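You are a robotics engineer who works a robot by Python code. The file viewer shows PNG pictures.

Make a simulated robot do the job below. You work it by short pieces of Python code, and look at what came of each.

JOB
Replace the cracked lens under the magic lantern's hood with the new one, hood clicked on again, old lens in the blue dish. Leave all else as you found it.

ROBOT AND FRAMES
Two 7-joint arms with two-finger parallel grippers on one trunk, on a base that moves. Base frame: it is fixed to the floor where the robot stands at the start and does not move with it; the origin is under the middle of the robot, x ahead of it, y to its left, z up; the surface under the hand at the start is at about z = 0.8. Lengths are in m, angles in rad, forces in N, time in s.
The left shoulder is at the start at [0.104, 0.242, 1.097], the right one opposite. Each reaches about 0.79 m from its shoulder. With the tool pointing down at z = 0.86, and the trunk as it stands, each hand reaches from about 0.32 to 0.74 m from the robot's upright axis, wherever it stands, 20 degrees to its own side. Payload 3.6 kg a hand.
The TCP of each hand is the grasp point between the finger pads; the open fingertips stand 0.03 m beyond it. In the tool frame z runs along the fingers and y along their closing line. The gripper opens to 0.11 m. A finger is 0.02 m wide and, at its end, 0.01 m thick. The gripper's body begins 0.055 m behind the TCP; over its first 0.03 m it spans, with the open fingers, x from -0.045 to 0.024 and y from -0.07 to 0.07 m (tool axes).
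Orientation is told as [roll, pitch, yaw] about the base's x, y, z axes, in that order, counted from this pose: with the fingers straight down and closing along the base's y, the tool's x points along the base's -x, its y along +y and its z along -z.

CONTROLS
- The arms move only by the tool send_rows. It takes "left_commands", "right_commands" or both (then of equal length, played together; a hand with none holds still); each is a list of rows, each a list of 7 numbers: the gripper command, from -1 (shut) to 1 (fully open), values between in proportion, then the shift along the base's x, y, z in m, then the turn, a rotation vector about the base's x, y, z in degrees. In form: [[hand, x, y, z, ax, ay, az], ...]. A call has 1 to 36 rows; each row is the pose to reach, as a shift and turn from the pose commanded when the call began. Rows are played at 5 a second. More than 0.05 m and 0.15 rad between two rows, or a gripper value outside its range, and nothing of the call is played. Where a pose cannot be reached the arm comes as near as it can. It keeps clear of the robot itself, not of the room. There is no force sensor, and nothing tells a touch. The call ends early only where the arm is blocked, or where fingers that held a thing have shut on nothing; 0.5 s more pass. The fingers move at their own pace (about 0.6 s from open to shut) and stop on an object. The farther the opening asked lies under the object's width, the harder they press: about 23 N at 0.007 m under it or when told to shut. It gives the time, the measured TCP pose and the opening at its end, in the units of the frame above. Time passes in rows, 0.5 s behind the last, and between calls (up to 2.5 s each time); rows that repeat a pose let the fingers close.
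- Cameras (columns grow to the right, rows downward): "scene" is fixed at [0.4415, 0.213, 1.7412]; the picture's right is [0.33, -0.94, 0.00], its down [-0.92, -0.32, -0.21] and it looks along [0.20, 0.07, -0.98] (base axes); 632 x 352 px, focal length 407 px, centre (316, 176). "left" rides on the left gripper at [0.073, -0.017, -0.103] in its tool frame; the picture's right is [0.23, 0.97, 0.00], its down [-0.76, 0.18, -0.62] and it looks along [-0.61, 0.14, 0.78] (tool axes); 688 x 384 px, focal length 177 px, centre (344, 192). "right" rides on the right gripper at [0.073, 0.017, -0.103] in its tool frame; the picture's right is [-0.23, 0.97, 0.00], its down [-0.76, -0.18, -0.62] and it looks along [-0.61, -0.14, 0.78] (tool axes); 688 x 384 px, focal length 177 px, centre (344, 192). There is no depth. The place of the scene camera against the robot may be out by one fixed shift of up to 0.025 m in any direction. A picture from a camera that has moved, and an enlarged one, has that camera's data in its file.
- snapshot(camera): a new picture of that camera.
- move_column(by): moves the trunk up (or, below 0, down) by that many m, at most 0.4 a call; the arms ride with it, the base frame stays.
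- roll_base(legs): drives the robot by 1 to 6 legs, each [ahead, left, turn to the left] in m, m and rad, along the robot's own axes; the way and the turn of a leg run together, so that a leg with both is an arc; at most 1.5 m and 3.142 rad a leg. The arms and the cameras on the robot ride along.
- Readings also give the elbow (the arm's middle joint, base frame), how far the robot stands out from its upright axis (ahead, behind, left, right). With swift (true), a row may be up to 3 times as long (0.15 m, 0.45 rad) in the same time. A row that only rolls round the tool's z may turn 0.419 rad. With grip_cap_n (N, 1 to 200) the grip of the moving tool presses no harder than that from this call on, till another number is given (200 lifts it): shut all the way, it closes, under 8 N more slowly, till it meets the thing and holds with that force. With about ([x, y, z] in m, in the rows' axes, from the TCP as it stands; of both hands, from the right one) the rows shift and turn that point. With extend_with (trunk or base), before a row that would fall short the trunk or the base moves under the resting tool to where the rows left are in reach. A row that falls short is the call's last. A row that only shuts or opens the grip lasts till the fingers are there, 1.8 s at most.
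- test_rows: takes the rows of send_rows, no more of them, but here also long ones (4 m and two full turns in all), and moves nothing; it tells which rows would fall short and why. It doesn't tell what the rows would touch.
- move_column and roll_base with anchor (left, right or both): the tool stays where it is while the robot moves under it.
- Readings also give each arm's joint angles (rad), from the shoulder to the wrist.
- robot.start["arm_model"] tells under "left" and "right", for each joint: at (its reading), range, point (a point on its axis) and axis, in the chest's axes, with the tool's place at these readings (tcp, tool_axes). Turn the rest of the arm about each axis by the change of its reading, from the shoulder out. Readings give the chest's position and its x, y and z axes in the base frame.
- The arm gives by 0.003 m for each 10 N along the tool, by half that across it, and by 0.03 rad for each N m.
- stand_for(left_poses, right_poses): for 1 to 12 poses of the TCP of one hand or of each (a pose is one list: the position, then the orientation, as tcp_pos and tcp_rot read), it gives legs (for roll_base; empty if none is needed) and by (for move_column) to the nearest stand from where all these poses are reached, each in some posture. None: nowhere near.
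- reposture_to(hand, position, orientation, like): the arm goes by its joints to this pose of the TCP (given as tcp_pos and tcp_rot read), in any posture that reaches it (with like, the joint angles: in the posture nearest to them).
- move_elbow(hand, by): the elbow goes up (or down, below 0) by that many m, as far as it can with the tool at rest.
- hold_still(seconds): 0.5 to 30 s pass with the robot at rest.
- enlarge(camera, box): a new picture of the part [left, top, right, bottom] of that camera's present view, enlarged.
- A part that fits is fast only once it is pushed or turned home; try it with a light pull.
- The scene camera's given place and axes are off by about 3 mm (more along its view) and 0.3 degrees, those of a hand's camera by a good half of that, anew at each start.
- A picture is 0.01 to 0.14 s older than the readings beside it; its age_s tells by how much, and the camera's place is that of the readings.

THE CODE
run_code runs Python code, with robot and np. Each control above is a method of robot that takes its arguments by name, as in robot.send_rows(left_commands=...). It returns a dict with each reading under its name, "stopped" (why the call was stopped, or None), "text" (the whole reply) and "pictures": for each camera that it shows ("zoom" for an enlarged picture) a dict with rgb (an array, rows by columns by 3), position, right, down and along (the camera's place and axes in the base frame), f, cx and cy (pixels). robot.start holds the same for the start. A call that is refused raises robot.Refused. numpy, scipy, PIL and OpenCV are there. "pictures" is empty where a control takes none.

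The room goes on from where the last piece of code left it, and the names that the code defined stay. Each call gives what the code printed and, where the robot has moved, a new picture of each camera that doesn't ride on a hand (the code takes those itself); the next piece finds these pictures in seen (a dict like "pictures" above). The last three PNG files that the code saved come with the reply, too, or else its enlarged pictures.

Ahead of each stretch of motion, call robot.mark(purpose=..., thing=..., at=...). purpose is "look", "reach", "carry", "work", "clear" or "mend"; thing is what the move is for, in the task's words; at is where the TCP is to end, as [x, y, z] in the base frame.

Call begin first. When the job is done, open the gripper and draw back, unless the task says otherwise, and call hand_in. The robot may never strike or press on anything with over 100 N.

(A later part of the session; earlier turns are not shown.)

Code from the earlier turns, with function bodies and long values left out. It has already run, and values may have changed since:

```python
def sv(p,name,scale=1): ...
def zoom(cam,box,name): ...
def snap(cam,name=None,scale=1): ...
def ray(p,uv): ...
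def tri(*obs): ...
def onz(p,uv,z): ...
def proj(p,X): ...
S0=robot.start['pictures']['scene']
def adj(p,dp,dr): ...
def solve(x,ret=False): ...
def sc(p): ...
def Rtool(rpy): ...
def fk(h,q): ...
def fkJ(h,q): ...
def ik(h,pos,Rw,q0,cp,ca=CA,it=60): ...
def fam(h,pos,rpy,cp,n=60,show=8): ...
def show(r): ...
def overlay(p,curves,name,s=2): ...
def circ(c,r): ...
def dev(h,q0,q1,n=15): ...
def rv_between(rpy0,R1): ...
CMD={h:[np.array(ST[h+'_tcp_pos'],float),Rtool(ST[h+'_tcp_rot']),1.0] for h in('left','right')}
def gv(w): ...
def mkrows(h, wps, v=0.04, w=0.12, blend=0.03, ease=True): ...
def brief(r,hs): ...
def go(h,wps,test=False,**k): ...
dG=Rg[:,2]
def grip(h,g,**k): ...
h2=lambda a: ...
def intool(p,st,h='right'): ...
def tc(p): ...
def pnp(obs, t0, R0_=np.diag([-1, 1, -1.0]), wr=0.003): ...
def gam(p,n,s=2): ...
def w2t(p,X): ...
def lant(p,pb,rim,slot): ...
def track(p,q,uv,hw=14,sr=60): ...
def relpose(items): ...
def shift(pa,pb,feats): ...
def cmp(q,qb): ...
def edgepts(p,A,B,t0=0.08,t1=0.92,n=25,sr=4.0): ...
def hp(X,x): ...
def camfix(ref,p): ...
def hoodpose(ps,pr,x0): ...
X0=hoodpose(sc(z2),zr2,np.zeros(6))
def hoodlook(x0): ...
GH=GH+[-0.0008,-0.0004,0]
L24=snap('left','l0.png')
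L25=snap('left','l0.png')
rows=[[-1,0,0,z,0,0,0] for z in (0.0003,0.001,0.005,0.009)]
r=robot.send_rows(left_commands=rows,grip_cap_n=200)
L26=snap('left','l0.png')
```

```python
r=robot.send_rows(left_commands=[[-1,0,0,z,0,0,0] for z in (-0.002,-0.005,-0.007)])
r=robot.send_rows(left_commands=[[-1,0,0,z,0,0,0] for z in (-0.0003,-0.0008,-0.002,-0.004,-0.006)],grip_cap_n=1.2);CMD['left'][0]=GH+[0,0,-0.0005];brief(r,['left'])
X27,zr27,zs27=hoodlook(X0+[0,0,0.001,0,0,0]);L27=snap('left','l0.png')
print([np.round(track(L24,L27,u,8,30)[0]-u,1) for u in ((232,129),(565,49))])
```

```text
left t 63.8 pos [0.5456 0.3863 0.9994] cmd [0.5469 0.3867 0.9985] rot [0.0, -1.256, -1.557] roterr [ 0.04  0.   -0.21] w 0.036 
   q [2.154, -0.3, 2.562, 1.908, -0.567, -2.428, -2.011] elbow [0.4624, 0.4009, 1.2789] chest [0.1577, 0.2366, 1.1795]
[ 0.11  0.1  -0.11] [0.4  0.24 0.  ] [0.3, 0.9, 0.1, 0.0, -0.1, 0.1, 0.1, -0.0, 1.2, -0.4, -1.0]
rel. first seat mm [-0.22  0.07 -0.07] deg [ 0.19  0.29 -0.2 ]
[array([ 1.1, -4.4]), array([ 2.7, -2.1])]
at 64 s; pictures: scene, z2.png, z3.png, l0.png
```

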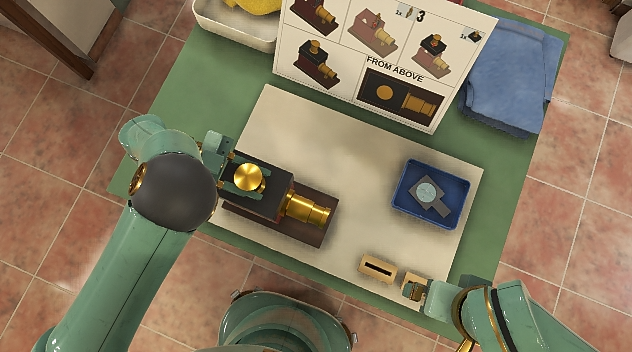

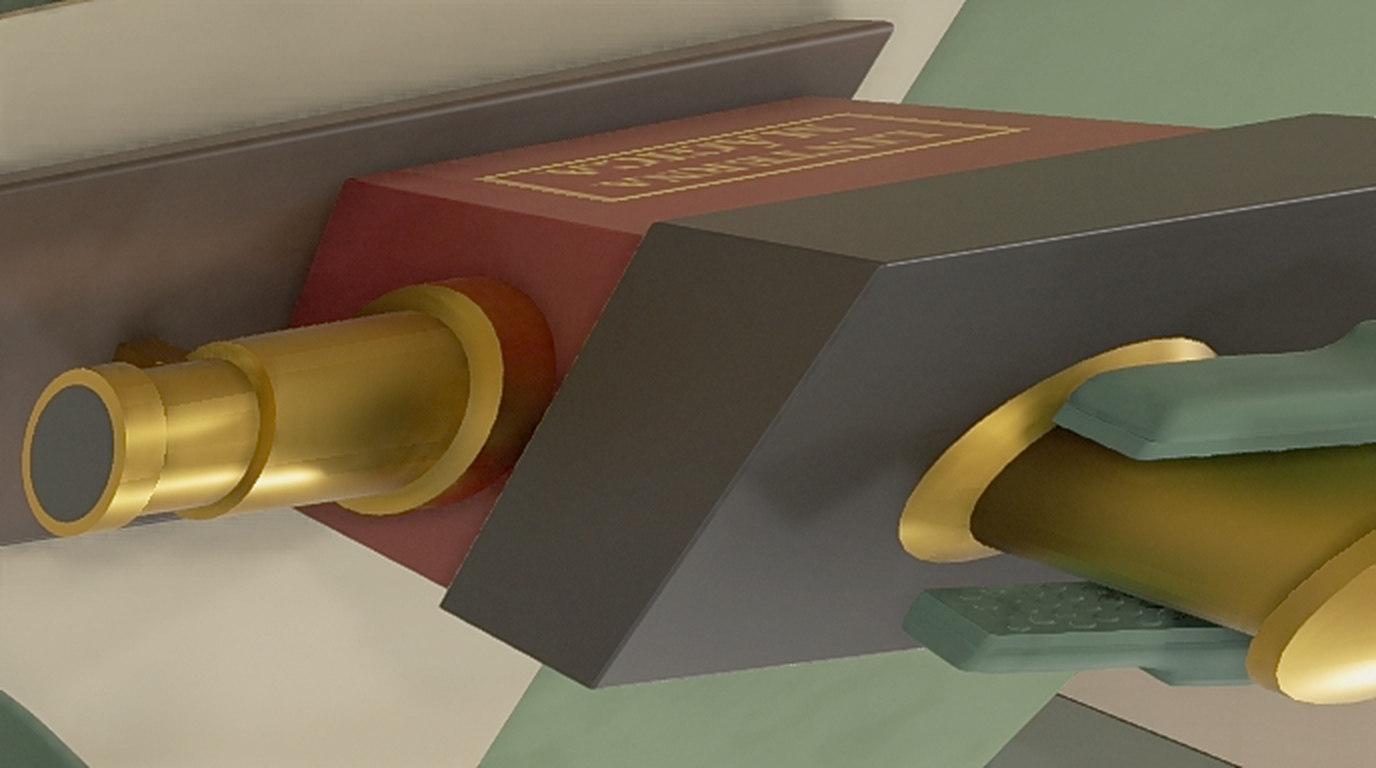

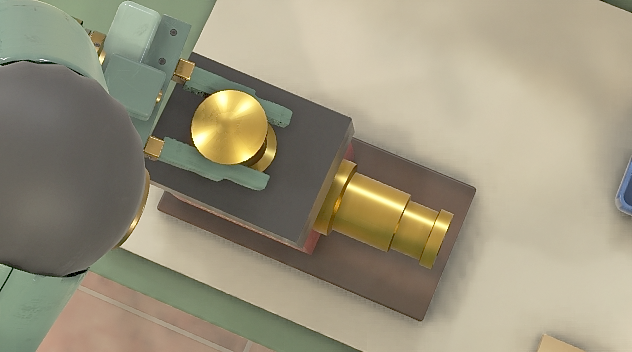

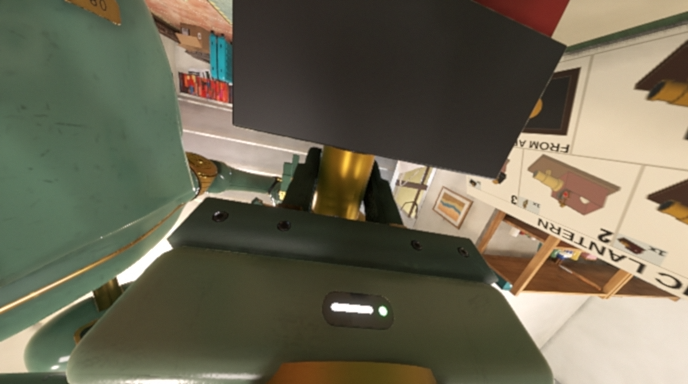

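```python
r=robot.send_rows(left_commands=[[-1,0,0,z,0,0,0] for z in (0.0002,0,-0.001,-0.0035,-0.0055,-0.006)],grip_cap_n=200);CMD['left'][0]=GH+[0,0,-0.0065];brief(r,['left'])
X28,zr28,zs28=hoodlook(X0);L28=snap('left')
print([np.round(track(L24,L28,u,8,30)[0]-u,1) for u in ((232,129),(565,49))])
r=robot.send_rows(left_commands=[[-1,0,0,0.0045,0,0,0]]);CMD['left'][0]=GH+[0,0,-0.002];brief(r,['left'])
X28b,_,_=hoodlook(X0)
r=robot.send_rows(left_commands=[[-1,0,0,z,0,0,0] for z in (0.0001,0.0003,0.0008,0.002,0.0035,0.005)],grip_cap_n=1.2);CMD['left'][0]=GH+[0,0,0.003];brief(r,['left'])
X29,zr29,zs29=hoodlook(X0+[0,0,0.001,0,0,0]);L29=snap('left','l0.png')
print([np.round(track(L24,L29,u,8,40)[0]-u,1) for u in ((232,129),(565,49))])
```

```text
left t 65.0 pos [0.5463 0.3865 0.999 ] cmd [0.5469 0.3867 0.9925] rot [0.013, -1.257, -1.569] roterr [-0.02 -0.23 -0.19] w 0.0356 
   q [2.147, -0.297, 2.562, 1.899, -0.565, -2.428, -2.012] elbow [0.4636, 0.4036, 1.2778] chest [0.1561, 0.2358, 1.1808]
[0.12 0.13 0.03] [ 0.51  0.24 -0.03] [0.3, 0.9, 0.2, 0.1, -0.1, 0.1, 0.3, -0.0, 1.4, -0.4, -0.8]
rel. first seat mm [-0.21  0.11  0.07] deg [ 0.3   0.29 -0.22]
[array([ 0. , -1.6]), array([-1.4, -1.8])]
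left t 65.5 pos [0.5463 0.3865 0.9988] cmd [0.5469 0.3867 0.997 ] rot [0.008, -1.256, -1.568] roterr [ 0.04 -0.14 -0.4 ] w 0.0351 
   q [2.152, -0.3, 2.562, 1.906, -0.565, -2.428, -2.014] elbow [0.4597, 0.3989, 1.2822] chest [0.1587, 0.2359, 1.1796]
[ 0.25 -0.04  0.12] [ 0.3   0.19 -0.11] [0.5, 1.0, 0.1, 0.1, 0.0, -0.4, 0.2, 0.2, 1.8, -0.3, -0.4]
rel. first seat mm [-0.09 -0.06  0.16] deg [ 0.09  0.24 -0.3 ]
left t 67.1 pos [0.548  0.3866 1.0047] cmd [0.5469 0.3867 1.002 ] rot [-0.002, -1.256, -1.556] roterr [ 0.04  0.04 -0.26] w 0.036 
   q [2.166, -0.302, 2.564, 1.913, -0.569, -2.428, -2.004] elbow [0.462, 0.4, 1.2846] chest [0.1586, 0.2359, 1.1799]
[ 0.41 -0.08  0.34] [ 0.24  0.21 -0.08] [0.4, 1.0, 0.1, 0.1, 0.1, -0.1, 0.2, 0.2, 1.6, -0.3, -0.4]
rel. first seat mm [ 0.08 -0.1   0.38] deg [ 0.03  0.26 -0.28]
[array([  0.4, -18.2]), array([  9.4, -20. ])]
at 67 s; pictures: scene, z2.png, z3.png, l0.png
```

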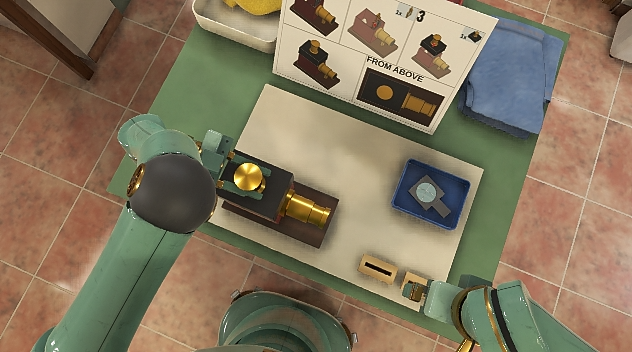

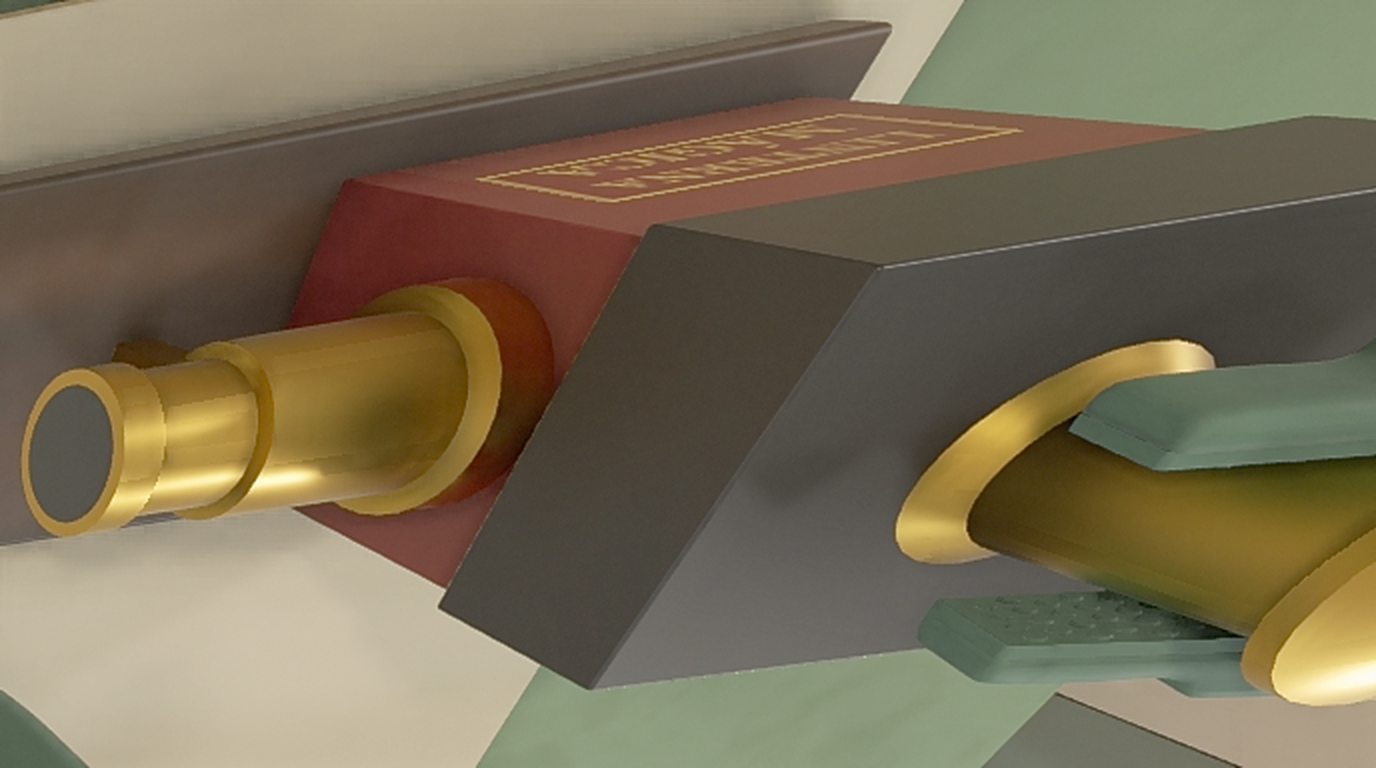

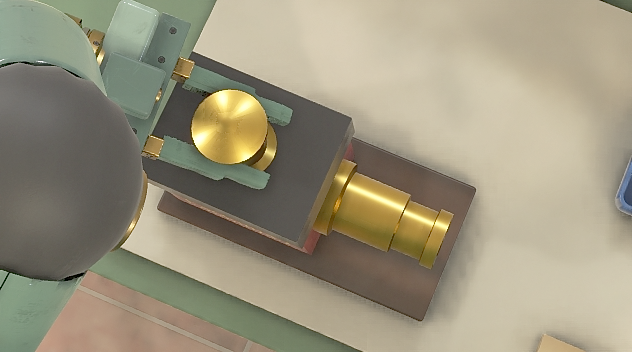

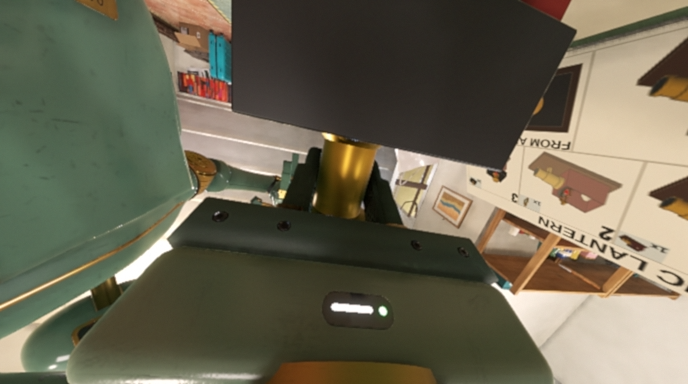

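```python
P=CMD['left'][0].copy();END=P-0.10*dG+np.array([-0.02,0.09,0.05])
robot.mark(purpose='clear',thing="magic lantern's hood",at=list(map(float,END)))
r=grip('left',gv(0.075))
if r['left_gripper_width']>0.06:
    r=go('left',[(P-0.08*dG,None,1.0),(END,None,None)],v=0.03,blend=0.02,grip_cap_n=200)
    X30,zr30,zs30=hoodlook(X0)
    S1=snap('scene');sv(np.vstack([S0['rgb'],S1['rgb']]),'z1.png',2)
```

```text
left t 67.7 pos [0.5482 0.3871 1.0044] cmd [0.5469 0.3867 1.002 ] rot [-0.003, -1.256, -1.554] roterr [ 0.04  0.05 -0.2 ] w 0.0746 
   q [2.166, -0.3, 2.564, 1.911, -0.569, -2.428, -2.004] elbow [0.462, 0.4013, 1.2844] chest [0.1587, 0.2359, 1.1799]
left t 69.6 pos [0.5239 0.5704 1.0853] cmd [0.5252 0.5718 1.0829] rot [-0.004, -1.257, -1.551] roterr [-0.02  0.07 -0.08] w 0.1098 
   q [2.34, 0.173, 2.358, 1.7, -0.901, -2.646, -1.801] elbow [0.4382, 0.5518, 1.3365] chest [0.1585, 0.2361, 1.18]
[ 0.5  -0.06  1.29] [ 0.22 -0.01 -0.07] [0.2, 0.8, 0.1, 0.3, 0.0, -0.2, 0.3, 0.3, 0.3, -0.3, -0.2]
rel. first seat mm [ 0.17 -0.08  1.33] deg [ 0.01  0.04 -0.27]
at 70 s; pictures: scene, z2.png, z3.png, z1.png
```

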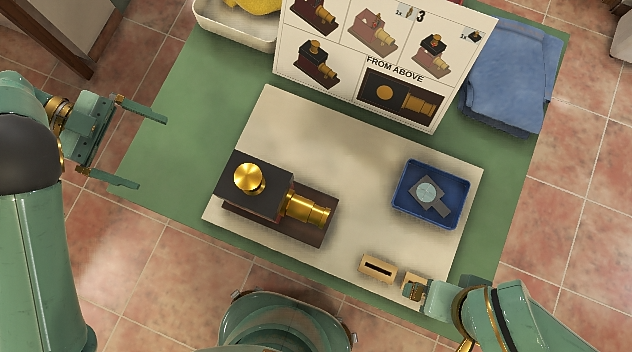

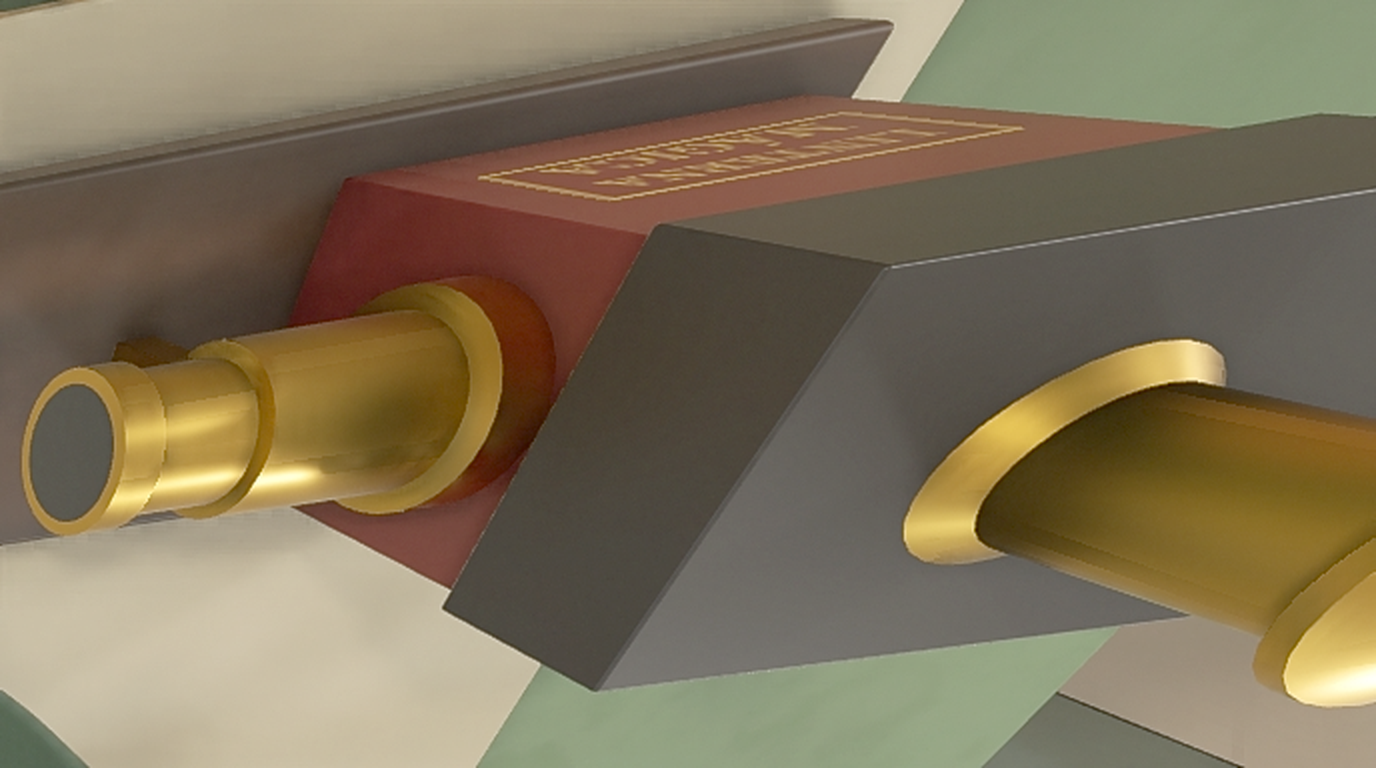

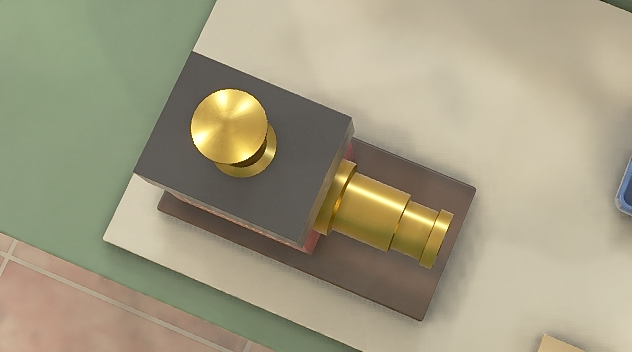

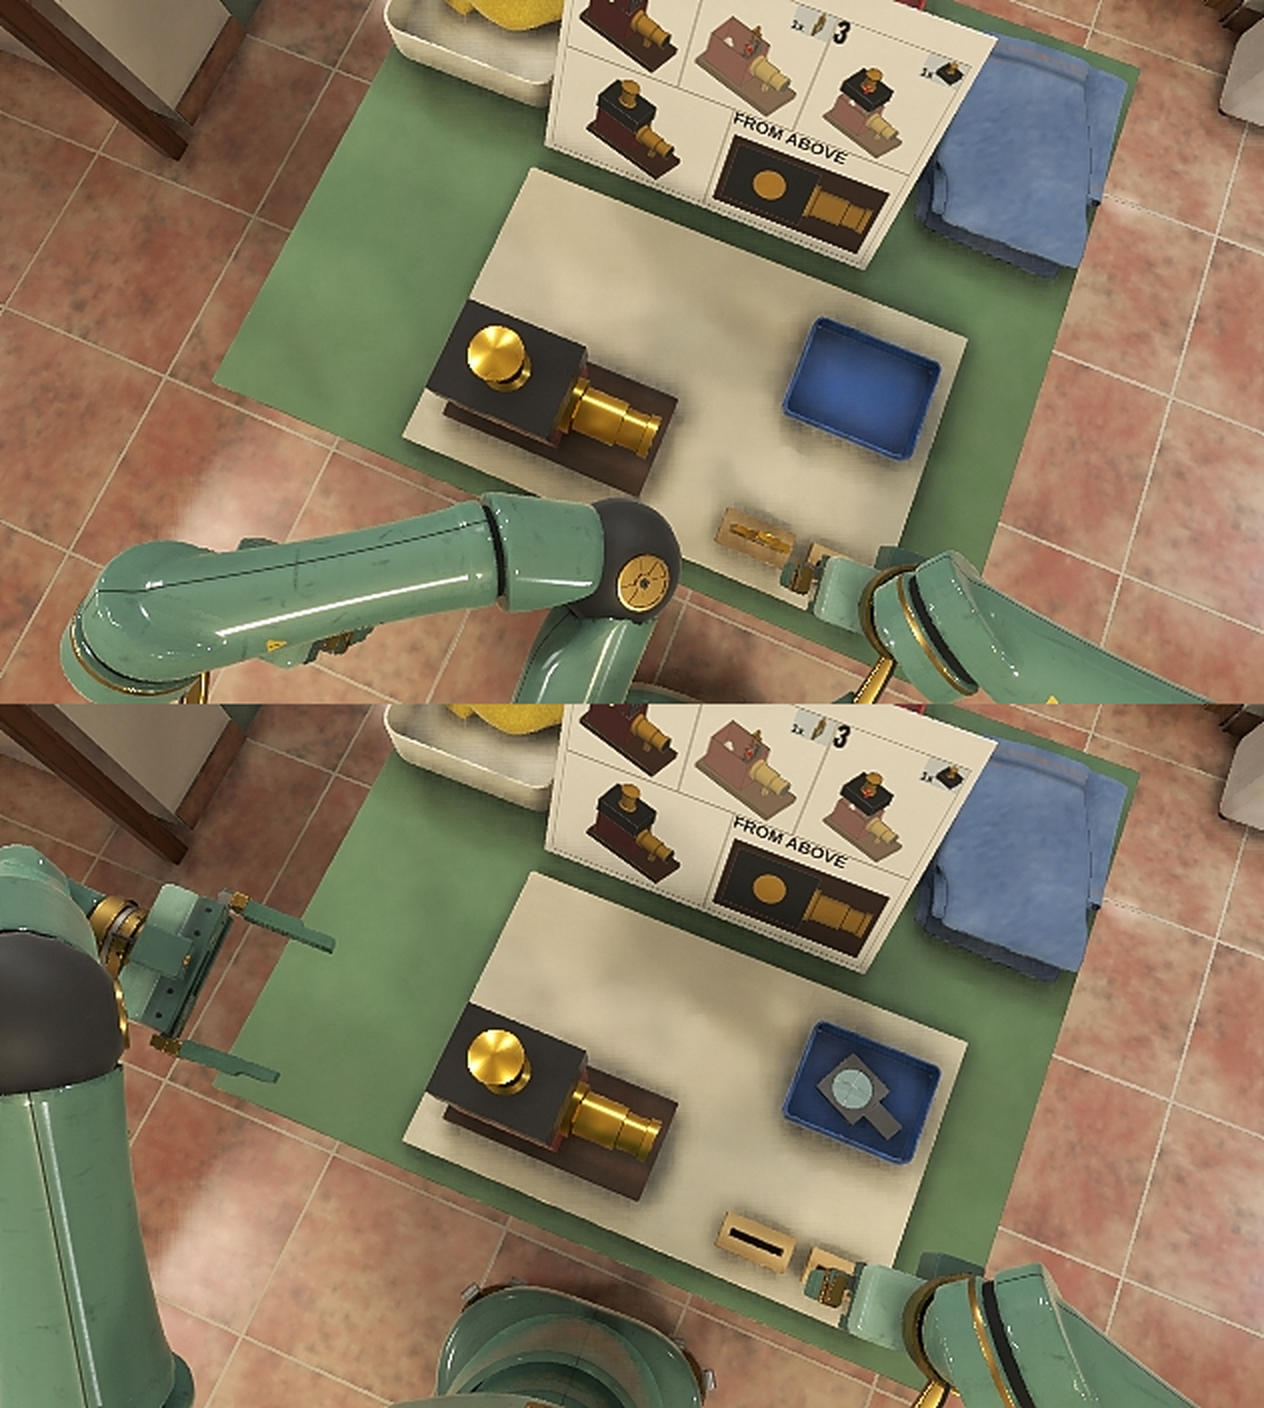

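```python
CMD['left'][0]=CMD['left'][0]+[0,0,0.002]
PR=np.array([0.5455,0.411,0.983])
robot.mark(purpose='mend',thing="magic lantern's hood",at=list(map(float,PR)))
r=go('left',[(np.array([0.5455,0.46,1.012]),None,gv(0.064)),(PR+[0,0,0.010],None,None)],v=0.028,blend=0.02)
if r and not r['stopped']:
    X31,zr31,zs31=hoodlook(X0+[0,0,0.001,0,0,0]);L31=snap('left','l0.png')
```

```text
left t 71.7 pos [0.5443 0.411  0.9924] cmd [0.5455 0.411  0.993 ] rot [0.011, -1.256, -1.569] roterr [ 0.04 -0.19 -0.3 ] w 0.0637 
   q [2.129, -0.222, 2.55, 1.874, -0.639, -2.412, -2.056] elbow [0.471, 0.4234, 1.2779] chest [0.1586, 0.2359, 1.18]
[ 0.54 -0.27  1.26] [ 0.17  0.2  -0.31] [0.4, 1.1, 0.4, -0.5, 0.3, 0.3, 0.1, 0.0, 1.9, -0.3, -1.0]
rel. first seat mm [ 0.21 -0.29  1.3 ] deg [-0.04  0.24 -0.51]
at 72 s; pictures: scene, z2.png, z3.png, l0.png
```

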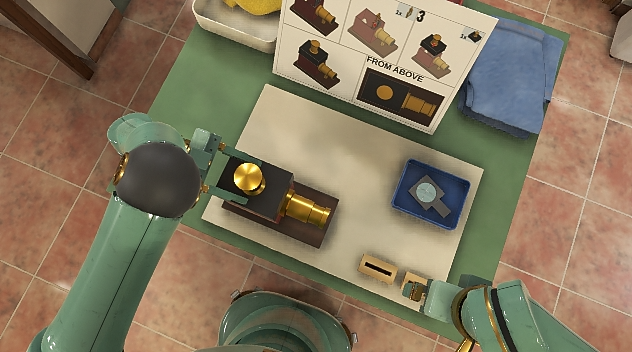

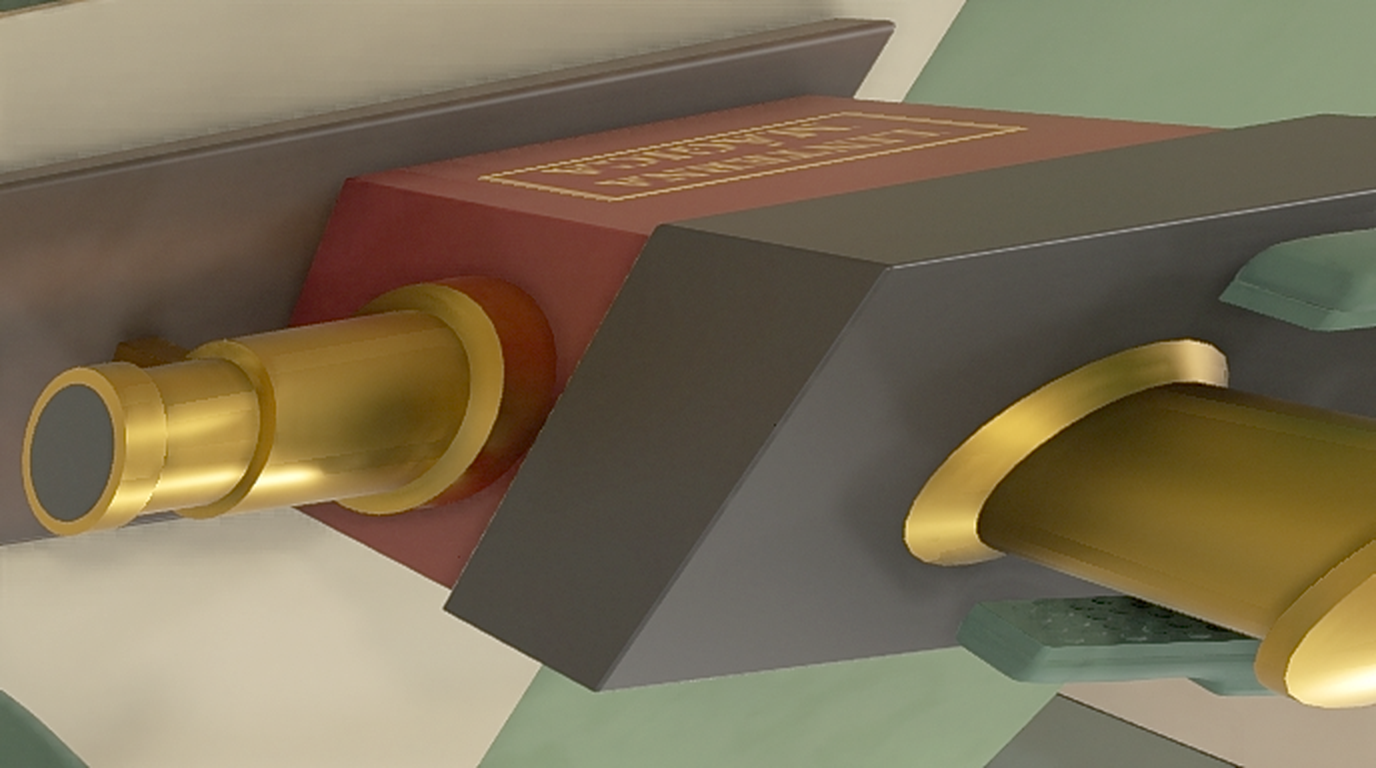

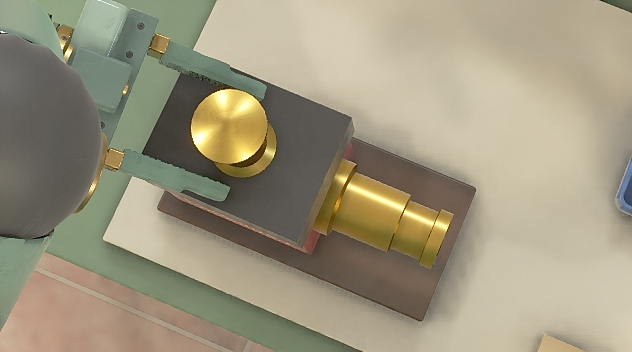

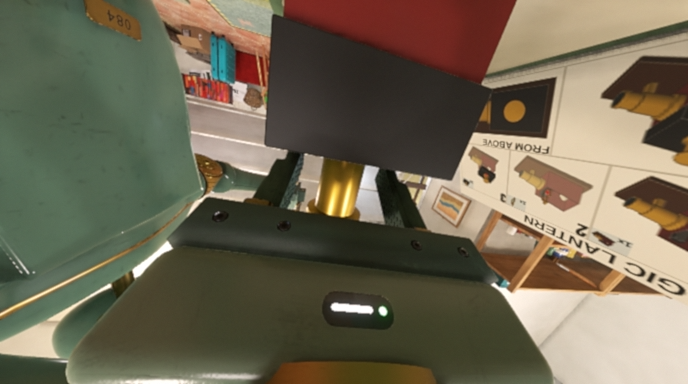

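```python
rows=[[gv(0.064),0.0005,-0.003,z,0,0,0] for z in (-0.003,-0.007,-0.010,-0.012,-0.013)]
r=robot.send_rows(left_commands=rows);CMD['left'][0]=CMD['left'][0]+[0.0005,-0.003,-0.013];brief(r,['left'])
X32,zr32,zs32=hoodlook(X0+[0,0,0.0005,0,0,0])
```

```text
left t 72.9 pos [0.5455 0.4078 0.9872] cmd [0.546 0.408 0.98 ] rot [0.008, -1.275, -1.57] roterr [-1.05 -0.15 -0.52] w 0.0636 
   q [2.105, -0.209, 2.564, 1.852, -0.63, -2.416, -2.059] elbow [0.4706, 0.4298, 1.2686] chest [0.1565, 0.2347, 1.1806]
[ 0.33  0.12 -0.02] [0.33 0.17 0.11] [0.6, 1.4, 0.0, 1.8, -0.1, -0.5, 0.4, 0.1, 2.0, -0.5, 0.3]
rel. first seat mm [0.   0.09 0.03] deg [ 0.12  0.22 -0.09]
at 73 s; pictures: scene, z2.png, z3.png
```

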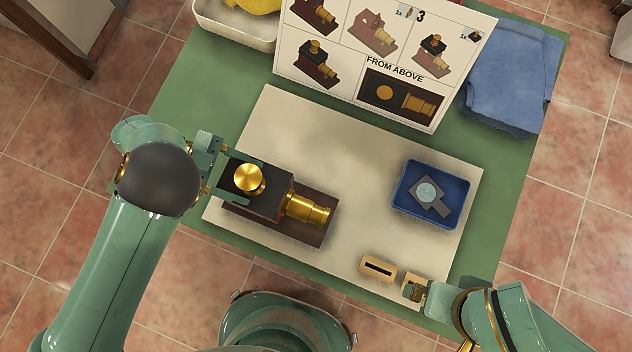

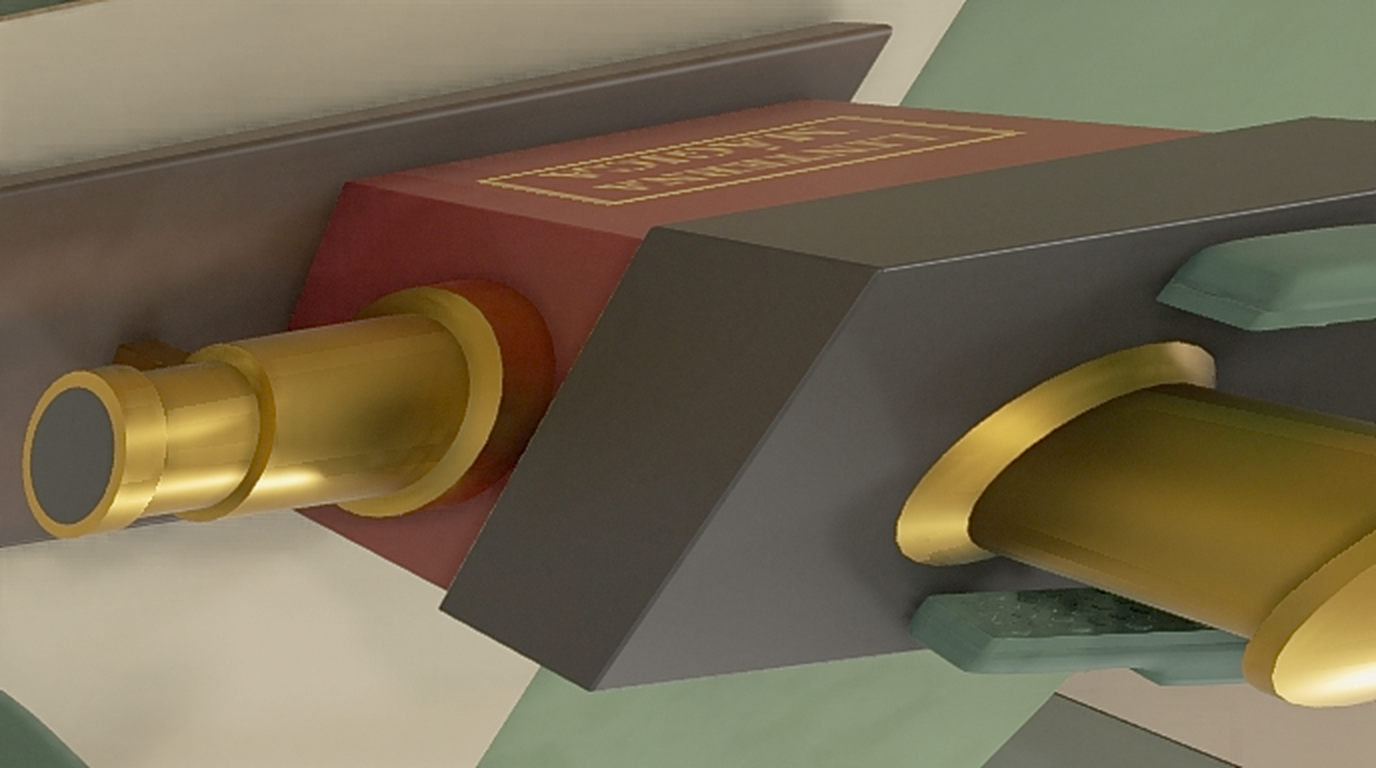

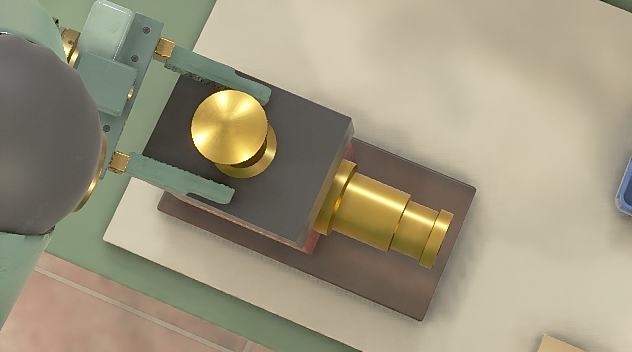

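```python
robot.mark(purpose='clear',thing="magic lantern's hood",at=list(map(float,CMD['left'][0]+[0,0,0.02])))
rows=[[gv(0.064),0,0,z,0,0,0] for z in (0.005,0.012,0.02)]
r=robot.send_rows(left_commands=rows);CMD['left'][0]=CMD['left'][0]+[0,0,0.02];brief(r,['left'])
X33,zr33,zs33=hoodlook(X0+[0,0,0.0005,0,0,0])
```

```text
left t 74.0 pos [0.5456 0.4072 0.998 ] cmd [0.546 0.408 1.   ] rot [0.01, -1.256, -1.568] roterr [ 0.04 -0.18 -0.29] w 0.0637 
   q [2.152, -0.234, 2.553, 1.887, -0.641, -2.41, -2.046] elbow [0.4668, 0.4213, 1.2809] chest [0.1579, 0.236, 1.1801]
[ 0.24  0.45 -0.01] [0.62 0.15 0.3 ] [0.5, 1.1, -0.0, 2.4, -0.5, -0.4, 0.0, 0.1, 1.2, -0.4, -0.2]
rel. first seat mm [-0.09  0.42  0.03] deg [0.41 0.2  0.11]
at 74 s; pictures: scene, z2.png, z3.png
```

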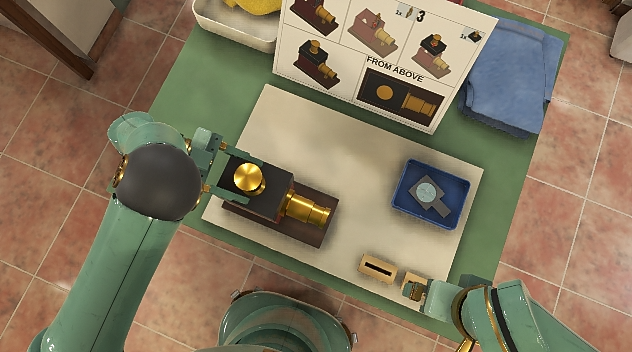

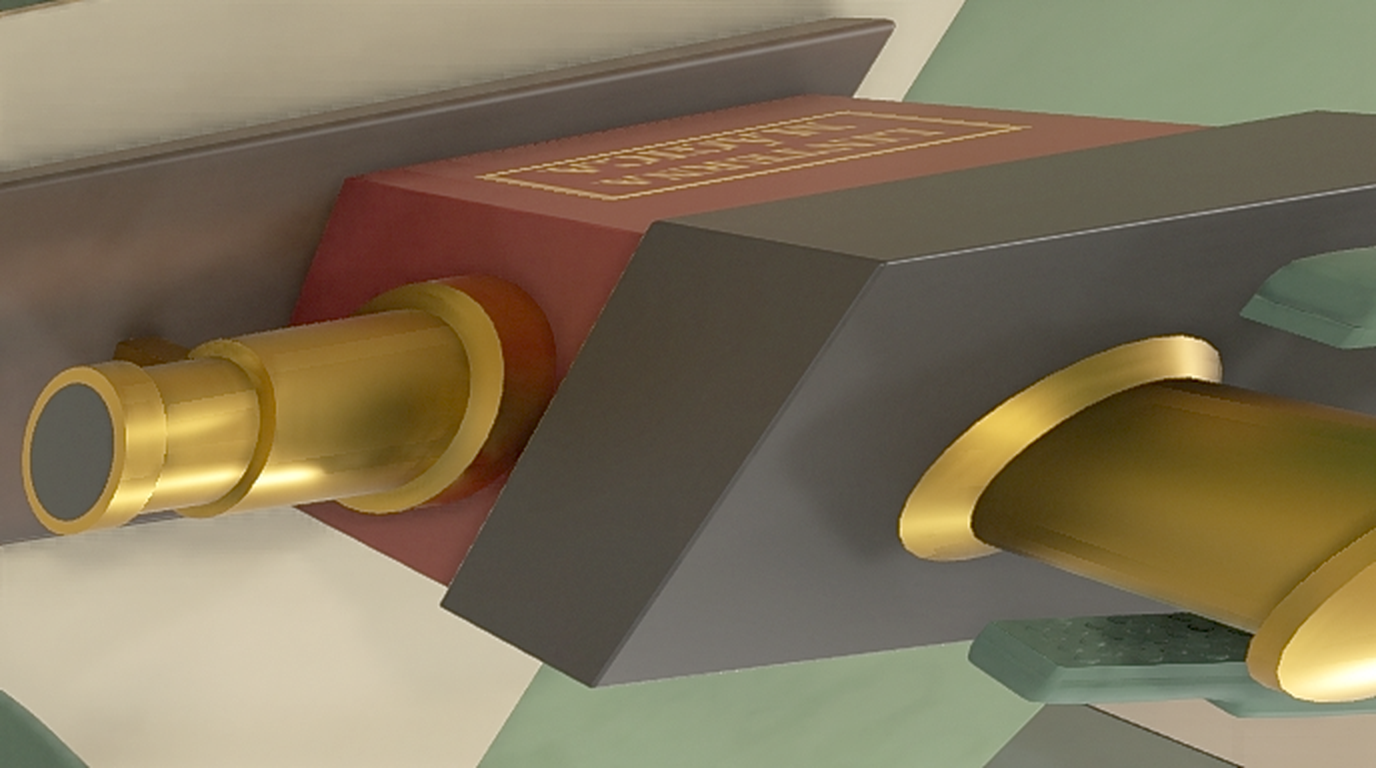

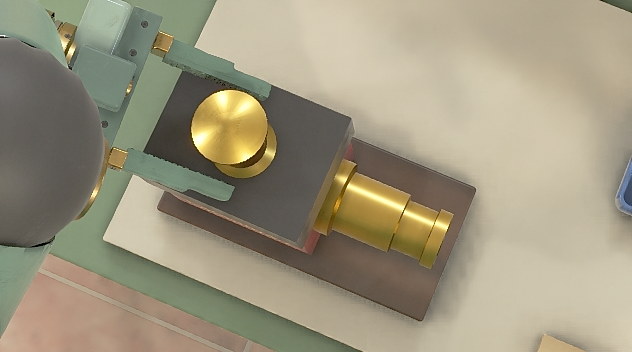

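```python
P=CMD['left'][0].copy()
robot.mark(purpose='clear',thing="magic lantern's hood",at=list(map(float,END)))
r=go('left',[(P-0.06*dG,None,gv(0.08)),(END,None,1.0)],v=0.028,blend=0.02)
X34,zr34,zs34=hoodlook(X0+[0,0,0.0005,0,0,0])
zz=zoom('scene',[340,140,500,310],'z1.png')
```

```text
left t 75.9 pos [0.5243 0.5716 1.0828] cmd [0.5252 0.5718 1.0829] rot [0.007, -1.253, -1.558] roterr [ 0.21 -0.12  0.11] w 0.1102 
   q [2.335, 0.176, 2.356, 1.695, -0.904, -2.644, -1.808] elbow [0.4358, 0.5521, 1.3347] chest [0.1576, 0.2361, 1.1801]
[ 0.3  -0.12 -0.05] [ 0.14 -0.01 -0.09] [0.3, 0.9, 0.1, 0.1, 0.1, -0.3, 0.3, 0.2, 0.4, -0.3, 0.2]
rel. first seat mm [-0.04 -0.14 -0.01] deg [-0.08  0.03 -0.28]
at 76 s; pictures: scene, z2.png, z3.png, z1.png
```

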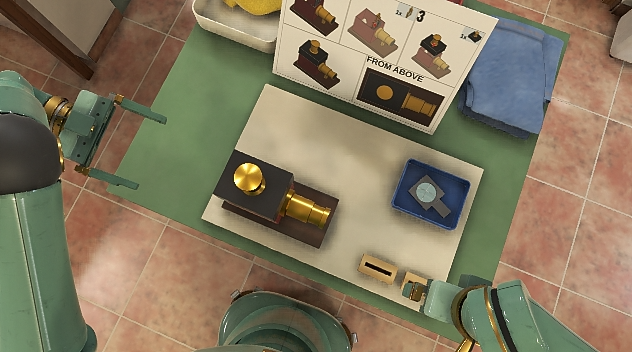

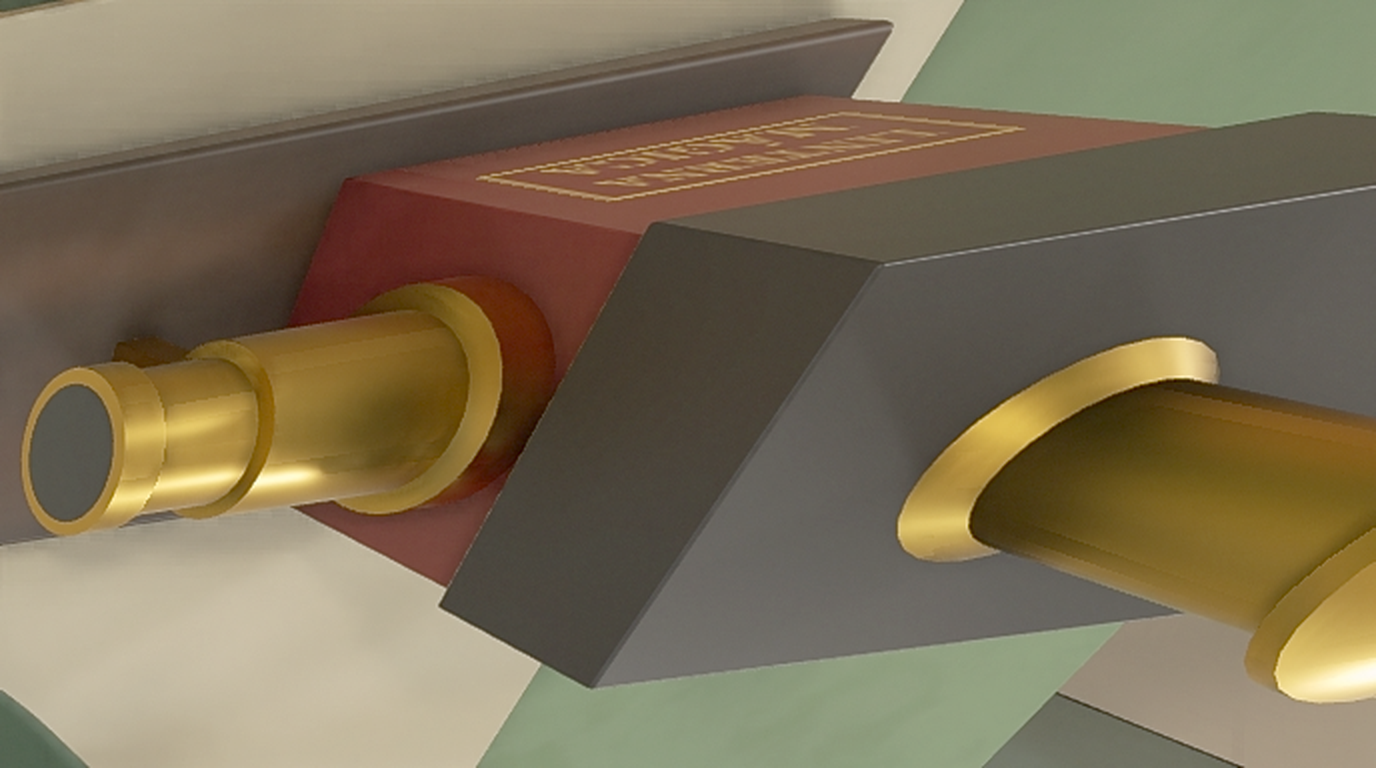

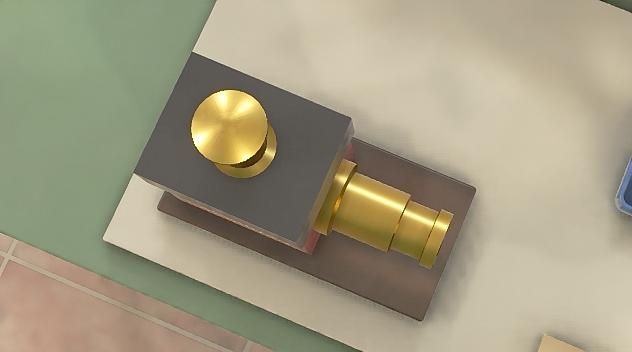

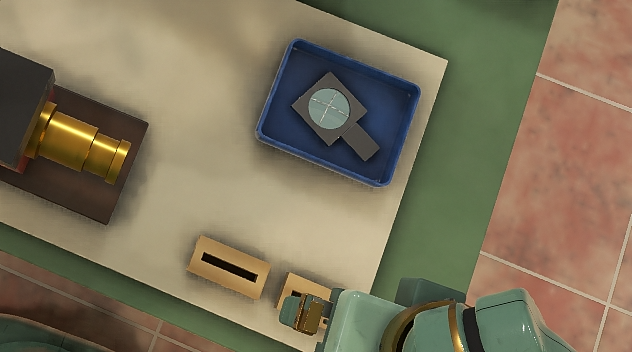

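Request:
hand_in()

```text
Handed in.
```

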